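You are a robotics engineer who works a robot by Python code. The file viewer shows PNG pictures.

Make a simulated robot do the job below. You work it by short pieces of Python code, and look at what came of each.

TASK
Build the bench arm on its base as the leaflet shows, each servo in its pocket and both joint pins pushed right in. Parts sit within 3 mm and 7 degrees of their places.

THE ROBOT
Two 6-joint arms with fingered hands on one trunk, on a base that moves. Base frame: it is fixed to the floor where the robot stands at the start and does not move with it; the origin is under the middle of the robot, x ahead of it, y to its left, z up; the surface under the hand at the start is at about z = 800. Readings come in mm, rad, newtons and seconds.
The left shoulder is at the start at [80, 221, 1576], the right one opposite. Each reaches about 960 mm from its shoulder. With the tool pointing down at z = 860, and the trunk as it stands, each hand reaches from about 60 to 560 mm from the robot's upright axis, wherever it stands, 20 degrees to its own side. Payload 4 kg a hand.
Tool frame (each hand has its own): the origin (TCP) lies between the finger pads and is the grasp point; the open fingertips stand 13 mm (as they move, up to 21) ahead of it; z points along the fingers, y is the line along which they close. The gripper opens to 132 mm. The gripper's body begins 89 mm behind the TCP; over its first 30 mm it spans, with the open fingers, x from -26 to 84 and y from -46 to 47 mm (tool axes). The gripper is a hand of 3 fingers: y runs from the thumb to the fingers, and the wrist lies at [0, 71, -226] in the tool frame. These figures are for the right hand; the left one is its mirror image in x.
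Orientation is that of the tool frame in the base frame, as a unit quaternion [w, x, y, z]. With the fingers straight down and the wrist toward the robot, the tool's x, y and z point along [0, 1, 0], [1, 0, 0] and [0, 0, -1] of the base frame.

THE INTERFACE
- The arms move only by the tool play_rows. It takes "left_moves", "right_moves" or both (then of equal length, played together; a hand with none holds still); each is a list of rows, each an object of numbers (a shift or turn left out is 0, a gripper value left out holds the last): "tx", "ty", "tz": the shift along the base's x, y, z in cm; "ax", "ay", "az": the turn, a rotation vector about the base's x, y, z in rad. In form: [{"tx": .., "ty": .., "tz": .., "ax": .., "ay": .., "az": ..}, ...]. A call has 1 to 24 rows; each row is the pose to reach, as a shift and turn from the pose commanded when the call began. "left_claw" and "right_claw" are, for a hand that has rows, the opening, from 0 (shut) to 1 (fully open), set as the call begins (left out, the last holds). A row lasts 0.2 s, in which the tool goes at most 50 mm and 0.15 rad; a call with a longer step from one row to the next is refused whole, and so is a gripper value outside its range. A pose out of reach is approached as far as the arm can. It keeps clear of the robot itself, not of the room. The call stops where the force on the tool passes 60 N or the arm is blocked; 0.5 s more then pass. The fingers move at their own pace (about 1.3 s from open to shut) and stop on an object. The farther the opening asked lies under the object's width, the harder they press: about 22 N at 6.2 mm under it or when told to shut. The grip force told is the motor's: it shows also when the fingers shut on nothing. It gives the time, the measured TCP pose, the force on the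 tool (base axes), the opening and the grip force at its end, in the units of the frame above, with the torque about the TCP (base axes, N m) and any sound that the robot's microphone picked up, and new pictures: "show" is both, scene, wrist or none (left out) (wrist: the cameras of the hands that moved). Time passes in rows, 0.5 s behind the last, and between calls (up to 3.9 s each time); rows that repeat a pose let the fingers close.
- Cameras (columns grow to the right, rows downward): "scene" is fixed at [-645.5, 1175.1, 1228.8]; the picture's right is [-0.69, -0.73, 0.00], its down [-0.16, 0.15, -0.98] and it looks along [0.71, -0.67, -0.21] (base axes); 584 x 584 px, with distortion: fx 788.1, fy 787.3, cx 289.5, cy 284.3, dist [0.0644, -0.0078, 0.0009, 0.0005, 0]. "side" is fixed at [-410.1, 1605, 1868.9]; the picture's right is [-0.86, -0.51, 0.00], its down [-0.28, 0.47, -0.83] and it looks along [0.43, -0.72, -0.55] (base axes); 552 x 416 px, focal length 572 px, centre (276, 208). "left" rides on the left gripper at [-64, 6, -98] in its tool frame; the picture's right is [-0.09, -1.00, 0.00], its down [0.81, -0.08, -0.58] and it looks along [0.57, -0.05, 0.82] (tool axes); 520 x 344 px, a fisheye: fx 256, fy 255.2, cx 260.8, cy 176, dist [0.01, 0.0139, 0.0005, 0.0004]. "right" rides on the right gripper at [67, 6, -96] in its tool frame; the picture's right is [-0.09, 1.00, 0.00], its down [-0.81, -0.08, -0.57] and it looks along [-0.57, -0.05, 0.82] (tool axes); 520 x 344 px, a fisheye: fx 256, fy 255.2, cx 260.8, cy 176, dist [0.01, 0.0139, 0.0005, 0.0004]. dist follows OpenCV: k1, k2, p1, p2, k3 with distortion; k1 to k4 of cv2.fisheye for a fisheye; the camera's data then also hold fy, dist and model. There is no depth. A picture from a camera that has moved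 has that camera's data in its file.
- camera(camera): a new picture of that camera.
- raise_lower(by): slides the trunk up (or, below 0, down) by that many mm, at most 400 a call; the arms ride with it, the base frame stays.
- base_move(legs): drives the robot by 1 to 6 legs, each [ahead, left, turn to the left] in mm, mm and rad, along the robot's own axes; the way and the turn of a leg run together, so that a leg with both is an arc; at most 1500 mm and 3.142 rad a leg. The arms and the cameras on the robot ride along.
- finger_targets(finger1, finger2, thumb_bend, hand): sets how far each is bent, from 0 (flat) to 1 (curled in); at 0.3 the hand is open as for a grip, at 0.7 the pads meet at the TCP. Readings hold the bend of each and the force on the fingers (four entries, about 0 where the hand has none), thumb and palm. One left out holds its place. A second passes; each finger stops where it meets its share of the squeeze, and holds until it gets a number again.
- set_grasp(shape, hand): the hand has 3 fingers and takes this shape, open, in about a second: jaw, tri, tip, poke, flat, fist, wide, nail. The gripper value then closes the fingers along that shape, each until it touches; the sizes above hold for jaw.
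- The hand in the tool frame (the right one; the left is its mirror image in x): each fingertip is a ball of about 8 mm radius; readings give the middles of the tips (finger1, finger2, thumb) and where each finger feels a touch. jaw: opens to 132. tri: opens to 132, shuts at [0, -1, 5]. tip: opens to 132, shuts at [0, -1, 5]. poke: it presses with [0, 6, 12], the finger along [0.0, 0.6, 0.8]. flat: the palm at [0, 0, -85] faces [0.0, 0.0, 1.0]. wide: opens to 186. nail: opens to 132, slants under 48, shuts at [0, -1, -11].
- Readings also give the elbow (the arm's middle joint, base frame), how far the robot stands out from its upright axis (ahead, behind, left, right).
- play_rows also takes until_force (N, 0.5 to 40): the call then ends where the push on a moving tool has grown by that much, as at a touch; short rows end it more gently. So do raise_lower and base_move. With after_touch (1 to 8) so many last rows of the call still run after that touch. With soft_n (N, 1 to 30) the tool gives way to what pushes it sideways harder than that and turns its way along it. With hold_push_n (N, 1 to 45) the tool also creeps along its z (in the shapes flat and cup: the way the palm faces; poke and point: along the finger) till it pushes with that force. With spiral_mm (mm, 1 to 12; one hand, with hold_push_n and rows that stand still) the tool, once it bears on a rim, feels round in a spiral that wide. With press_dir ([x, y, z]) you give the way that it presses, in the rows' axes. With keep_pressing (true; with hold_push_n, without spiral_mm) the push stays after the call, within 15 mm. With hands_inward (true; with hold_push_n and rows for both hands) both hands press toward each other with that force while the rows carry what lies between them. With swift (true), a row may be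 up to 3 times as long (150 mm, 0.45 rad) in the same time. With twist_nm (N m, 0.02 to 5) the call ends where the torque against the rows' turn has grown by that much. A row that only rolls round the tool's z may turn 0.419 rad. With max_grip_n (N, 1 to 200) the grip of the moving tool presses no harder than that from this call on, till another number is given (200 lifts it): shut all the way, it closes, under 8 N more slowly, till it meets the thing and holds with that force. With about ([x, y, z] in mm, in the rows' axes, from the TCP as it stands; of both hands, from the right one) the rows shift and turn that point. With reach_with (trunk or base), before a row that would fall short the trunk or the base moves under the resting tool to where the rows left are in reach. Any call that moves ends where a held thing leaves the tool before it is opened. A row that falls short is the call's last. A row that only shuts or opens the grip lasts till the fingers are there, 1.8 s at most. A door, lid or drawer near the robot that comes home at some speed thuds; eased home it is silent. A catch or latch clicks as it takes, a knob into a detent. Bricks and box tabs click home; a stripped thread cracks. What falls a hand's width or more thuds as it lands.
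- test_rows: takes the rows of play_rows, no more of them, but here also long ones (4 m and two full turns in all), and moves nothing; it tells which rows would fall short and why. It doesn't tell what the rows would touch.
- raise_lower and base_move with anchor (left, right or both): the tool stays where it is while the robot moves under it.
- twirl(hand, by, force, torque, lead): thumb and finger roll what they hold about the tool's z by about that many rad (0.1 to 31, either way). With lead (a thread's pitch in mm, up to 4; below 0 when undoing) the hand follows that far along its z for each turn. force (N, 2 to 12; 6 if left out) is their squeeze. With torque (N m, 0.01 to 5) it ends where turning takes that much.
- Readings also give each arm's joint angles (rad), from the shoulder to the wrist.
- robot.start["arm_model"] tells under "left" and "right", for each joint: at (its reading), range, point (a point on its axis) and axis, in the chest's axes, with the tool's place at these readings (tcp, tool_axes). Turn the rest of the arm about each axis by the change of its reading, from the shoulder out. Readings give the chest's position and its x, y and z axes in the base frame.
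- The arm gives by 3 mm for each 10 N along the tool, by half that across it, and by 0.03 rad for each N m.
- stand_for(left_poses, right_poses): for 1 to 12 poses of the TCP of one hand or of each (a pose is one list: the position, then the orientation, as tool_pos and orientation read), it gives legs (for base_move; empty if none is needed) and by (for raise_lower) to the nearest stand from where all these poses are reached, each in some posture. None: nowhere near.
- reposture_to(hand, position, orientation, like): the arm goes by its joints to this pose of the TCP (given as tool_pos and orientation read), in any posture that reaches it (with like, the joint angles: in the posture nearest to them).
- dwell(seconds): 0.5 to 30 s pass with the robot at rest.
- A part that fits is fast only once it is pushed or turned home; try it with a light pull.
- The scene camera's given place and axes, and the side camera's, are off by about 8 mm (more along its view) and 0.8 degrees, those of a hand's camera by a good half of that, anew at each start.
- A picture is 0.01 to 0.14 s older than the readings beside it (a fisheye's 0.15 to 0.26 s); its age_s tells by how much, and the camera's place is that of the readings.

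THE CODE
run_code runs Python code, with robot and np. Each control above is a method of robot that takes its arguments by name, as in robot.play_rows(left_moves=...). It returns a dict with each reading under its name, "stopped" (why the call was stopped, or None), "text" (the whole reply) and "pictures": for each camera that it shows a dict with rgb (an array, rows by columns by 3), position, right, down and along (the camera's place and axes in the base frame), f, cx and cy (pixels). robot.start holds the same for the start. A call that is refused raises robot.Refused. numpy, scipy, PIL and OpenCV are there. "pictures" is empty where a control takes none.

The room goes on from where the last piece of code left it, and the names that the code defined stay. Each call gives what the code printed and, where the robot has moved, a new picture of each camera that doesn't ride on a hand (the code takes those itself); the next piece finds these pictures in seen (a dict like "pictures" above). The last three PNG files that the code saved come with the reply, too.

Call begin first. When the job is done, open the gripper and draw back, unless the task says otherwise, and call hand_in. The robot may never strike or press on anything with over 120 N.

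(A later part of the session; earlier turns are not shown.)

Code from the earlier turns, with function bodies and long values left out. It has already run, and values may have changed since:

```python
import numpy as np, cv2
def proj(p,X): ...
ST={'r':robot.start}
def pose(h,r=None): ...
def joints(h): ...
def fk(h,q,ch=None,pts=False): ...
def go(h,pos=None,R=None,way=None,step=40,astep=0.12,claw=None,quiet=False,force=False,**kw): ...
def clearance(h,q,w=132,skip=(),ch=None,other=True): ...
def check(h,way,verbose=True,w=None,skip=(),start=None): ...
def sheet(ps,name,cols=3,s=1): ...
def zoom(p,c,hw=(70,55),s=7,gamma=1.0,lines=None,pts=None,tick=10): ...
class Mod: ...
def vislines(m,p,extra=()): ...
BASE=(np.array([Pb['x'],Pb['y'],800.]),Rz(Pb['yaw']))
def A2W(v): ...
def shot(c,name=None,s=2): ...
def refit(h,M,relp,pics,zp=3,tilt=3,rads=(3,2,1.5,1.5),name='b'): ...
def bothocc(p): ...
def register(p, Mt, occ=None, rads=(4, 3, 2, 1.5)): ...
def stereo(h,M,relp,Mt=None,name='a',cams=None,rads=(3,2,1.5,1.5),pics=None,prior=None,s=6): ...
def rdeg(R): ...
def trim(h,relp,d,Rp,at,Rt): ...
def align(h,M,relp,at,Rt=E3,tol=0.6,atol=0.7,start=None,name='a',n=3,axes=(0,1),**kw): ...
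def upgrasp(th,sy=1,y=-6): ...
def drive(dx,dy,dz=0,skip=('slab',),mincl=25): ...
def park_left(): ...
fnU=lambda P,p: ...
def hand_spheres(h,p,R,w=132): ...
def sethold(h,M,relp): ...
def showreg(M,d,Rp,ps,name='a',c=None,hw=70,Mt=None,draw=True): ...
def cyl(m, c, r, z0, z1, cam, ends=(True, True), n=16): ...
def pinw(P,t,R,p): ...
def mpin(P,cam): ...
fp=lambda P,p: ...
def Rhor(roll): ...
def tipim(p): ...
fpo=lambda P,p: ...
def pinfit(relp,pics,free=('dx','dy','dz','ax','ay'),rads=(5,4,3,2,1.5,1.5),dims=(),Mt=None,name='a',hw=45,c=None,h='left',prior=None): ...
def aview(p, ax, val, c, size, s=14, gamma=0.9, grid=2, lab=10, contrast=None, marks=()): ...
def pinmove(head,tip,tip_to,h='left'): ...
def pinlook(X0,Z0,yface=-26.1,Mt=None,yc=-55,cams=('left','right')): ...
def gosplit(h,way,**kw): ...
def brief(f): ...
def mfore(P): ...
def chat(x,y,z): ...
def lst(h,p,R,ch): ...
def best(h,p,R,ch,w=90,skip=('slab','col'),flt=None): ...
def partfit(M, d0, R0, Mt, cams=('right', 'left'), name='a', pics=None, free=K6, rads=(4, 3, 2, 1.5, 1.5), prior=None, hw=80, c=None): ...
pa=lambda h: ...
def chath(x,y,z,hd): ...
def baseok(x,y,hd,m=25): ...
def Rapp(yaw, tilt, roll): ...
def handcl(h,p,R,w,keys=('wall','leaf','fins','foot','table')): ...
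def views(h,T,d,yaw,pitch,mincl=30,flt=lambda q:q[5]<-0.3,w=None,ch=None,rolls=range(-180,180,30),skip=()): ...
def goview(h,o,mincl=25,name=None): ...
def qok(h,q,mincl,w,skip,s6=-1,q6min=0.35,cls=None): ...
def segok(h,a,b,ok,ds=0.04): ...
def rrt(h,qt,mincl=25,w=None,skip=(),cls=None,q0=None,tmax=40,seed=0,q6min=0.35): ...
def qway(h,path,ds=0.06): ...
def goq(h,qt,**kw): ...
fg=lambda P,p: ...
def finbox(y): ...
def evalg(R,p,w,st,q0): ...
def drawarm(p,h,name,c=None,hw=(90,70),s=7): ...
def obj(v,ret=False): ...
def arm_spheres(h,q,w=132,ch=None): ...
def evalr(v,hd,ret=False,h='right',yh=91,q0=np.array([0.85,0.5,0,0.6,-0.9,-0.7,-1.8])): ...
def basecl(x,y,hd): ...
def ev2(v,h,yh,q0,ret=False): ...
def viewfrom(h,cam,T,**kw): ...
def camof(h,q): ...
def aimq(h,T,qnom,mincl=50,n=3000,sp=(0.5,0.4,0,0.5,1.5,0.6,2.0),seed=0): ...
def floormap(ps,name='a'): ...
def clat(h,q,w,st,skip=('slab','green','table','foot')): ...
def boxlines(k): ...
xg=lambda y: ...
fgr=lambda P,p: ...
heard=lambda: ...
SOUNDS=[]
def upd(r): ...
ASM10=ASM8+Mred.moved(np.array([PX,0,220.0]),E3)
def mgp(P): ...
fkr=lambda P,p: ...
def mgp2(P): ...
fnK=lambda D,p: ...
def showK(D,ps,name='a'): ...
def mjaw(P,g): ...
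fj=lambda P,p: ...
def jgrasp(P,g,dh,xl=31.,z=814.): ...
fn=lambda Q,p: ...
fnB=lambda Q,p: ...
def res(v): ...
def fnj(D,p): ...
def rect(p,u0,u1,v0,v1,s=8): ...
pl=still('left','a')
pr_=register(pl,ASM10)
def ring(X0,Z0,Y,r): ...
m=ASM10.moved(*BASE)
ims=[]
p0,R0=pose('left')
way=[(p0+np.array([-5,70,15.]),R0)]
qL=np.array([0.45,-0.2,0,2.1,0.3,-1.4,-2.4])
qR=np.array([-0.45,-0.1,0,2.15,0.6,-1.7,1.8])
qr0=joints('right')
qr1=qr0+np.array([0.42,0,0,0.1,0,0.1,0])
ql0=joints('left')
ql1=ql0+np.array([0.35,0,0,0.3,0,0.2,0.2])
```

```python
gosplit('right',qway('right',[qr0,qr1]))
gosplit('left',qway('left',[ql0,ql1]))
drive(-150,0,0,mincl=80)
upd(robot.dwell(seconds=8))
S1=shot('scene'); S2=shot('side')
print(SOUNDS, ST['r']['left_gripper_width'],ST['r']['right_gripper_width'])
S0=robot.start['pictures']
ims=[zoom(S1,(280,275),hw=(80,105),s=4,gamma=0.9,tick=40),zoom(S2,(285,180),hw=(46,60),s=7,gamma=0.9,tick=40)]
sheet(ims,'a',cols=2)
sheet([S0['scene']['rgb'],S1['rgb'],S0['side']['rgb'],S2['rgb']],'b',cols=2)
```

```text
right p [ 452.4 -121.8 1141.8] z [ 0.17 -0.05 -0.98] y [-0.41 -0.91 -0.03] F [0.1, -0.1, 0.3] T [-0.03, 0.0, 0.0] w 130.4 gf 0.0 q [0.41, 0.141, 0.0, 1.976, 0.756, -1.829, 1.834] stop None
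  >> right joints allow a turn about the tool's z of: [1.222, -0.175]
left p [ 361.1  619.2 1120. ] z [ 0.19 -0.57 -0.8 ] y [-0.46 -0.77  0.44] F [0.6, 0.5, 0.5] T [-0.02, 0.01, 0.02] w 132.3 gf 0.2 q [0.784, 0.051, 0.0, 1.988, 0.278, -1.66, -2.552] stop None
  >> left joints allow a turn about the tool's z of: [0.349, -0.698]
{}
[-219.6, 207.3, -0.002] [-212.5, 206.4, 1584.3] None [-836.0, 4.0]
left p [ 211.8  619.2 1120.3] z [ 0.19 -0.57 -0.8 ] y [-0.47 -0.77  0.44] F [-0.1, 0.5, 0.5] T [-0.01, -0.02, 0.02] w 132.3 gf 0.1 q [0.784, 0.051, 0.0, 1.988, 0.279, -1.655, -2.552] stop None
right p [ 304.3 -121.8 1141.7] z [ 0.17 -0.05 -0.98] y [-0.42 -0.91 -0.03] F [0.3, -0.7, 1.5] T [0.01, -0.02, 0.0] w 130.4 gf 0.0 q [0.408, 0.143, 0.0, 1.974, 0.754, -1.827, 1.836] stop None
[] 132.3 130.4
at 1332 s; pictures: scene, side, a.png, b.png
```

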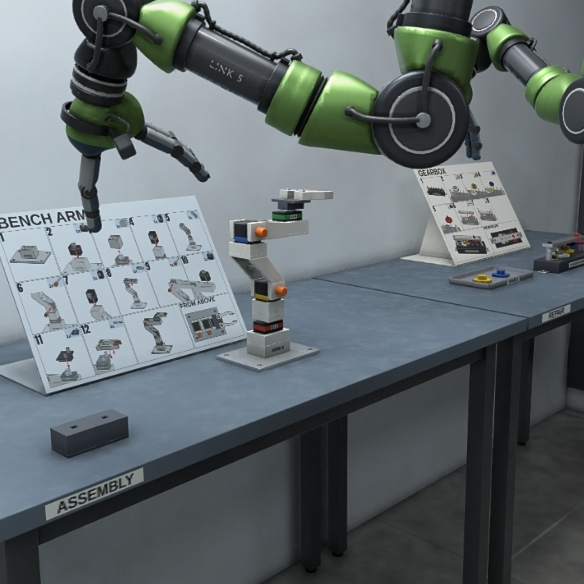

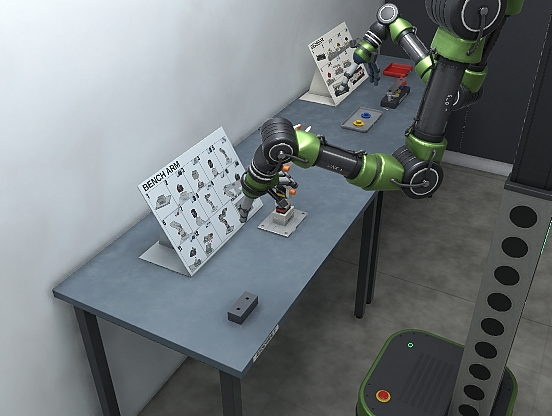

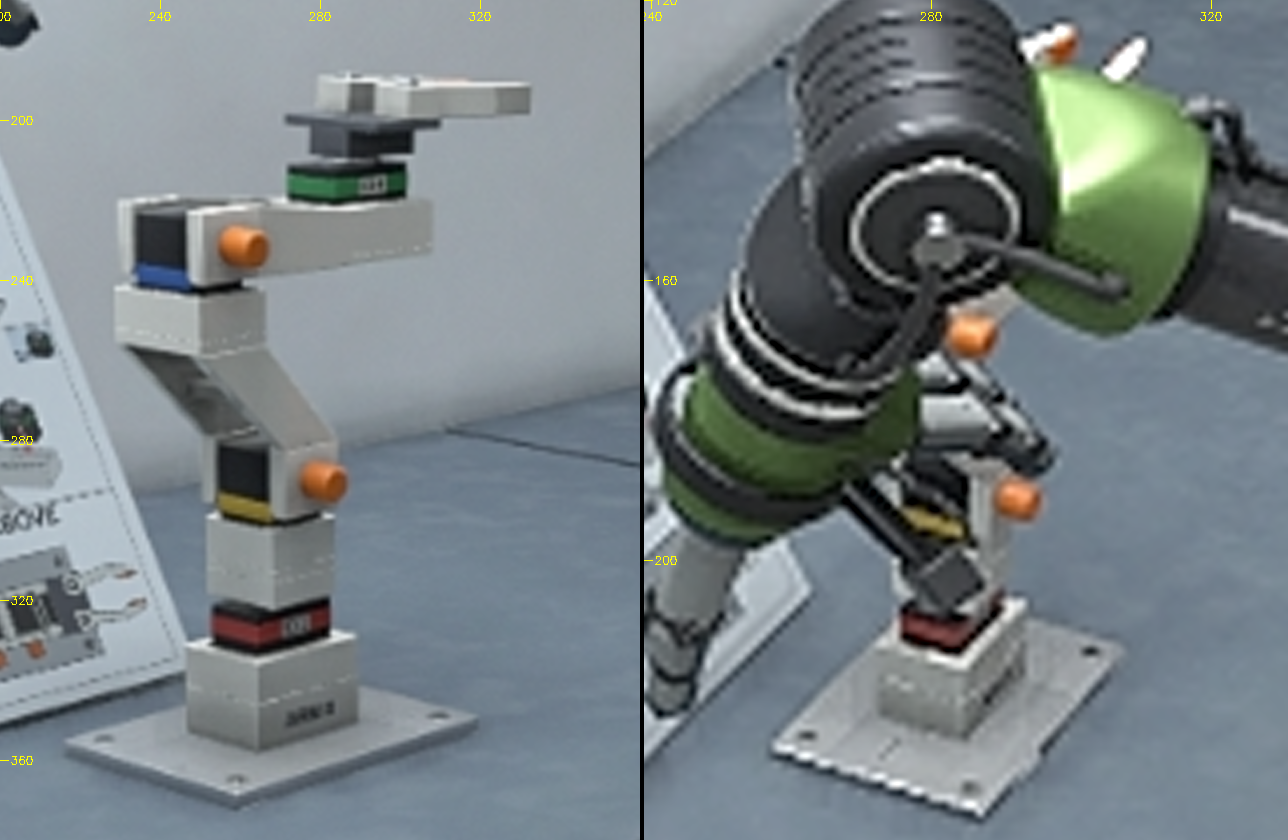

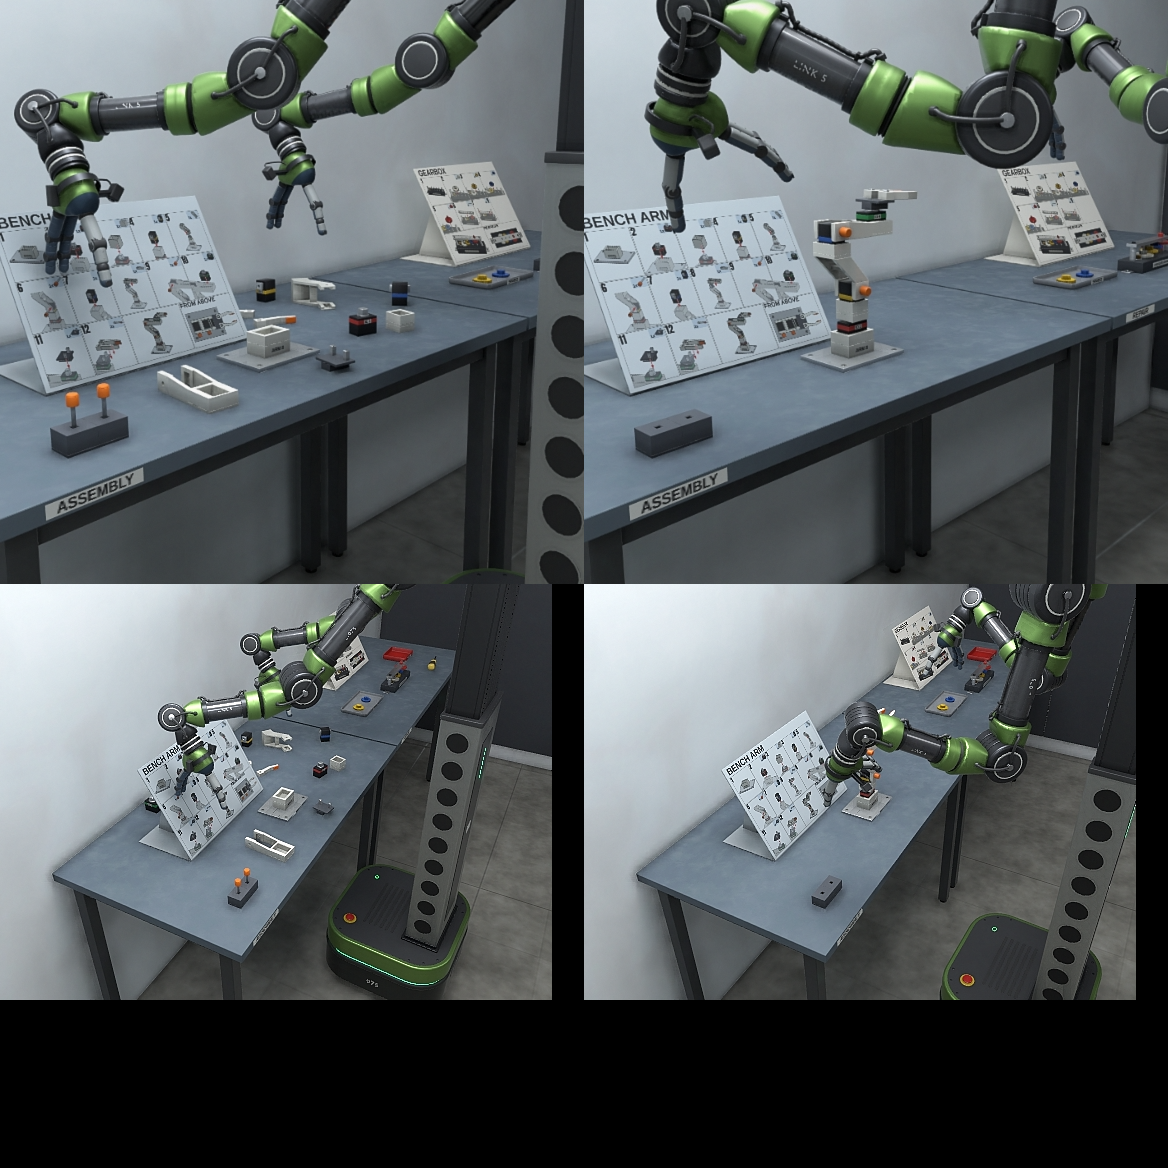

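Request:
hand_in()

```text
Handed in.
```

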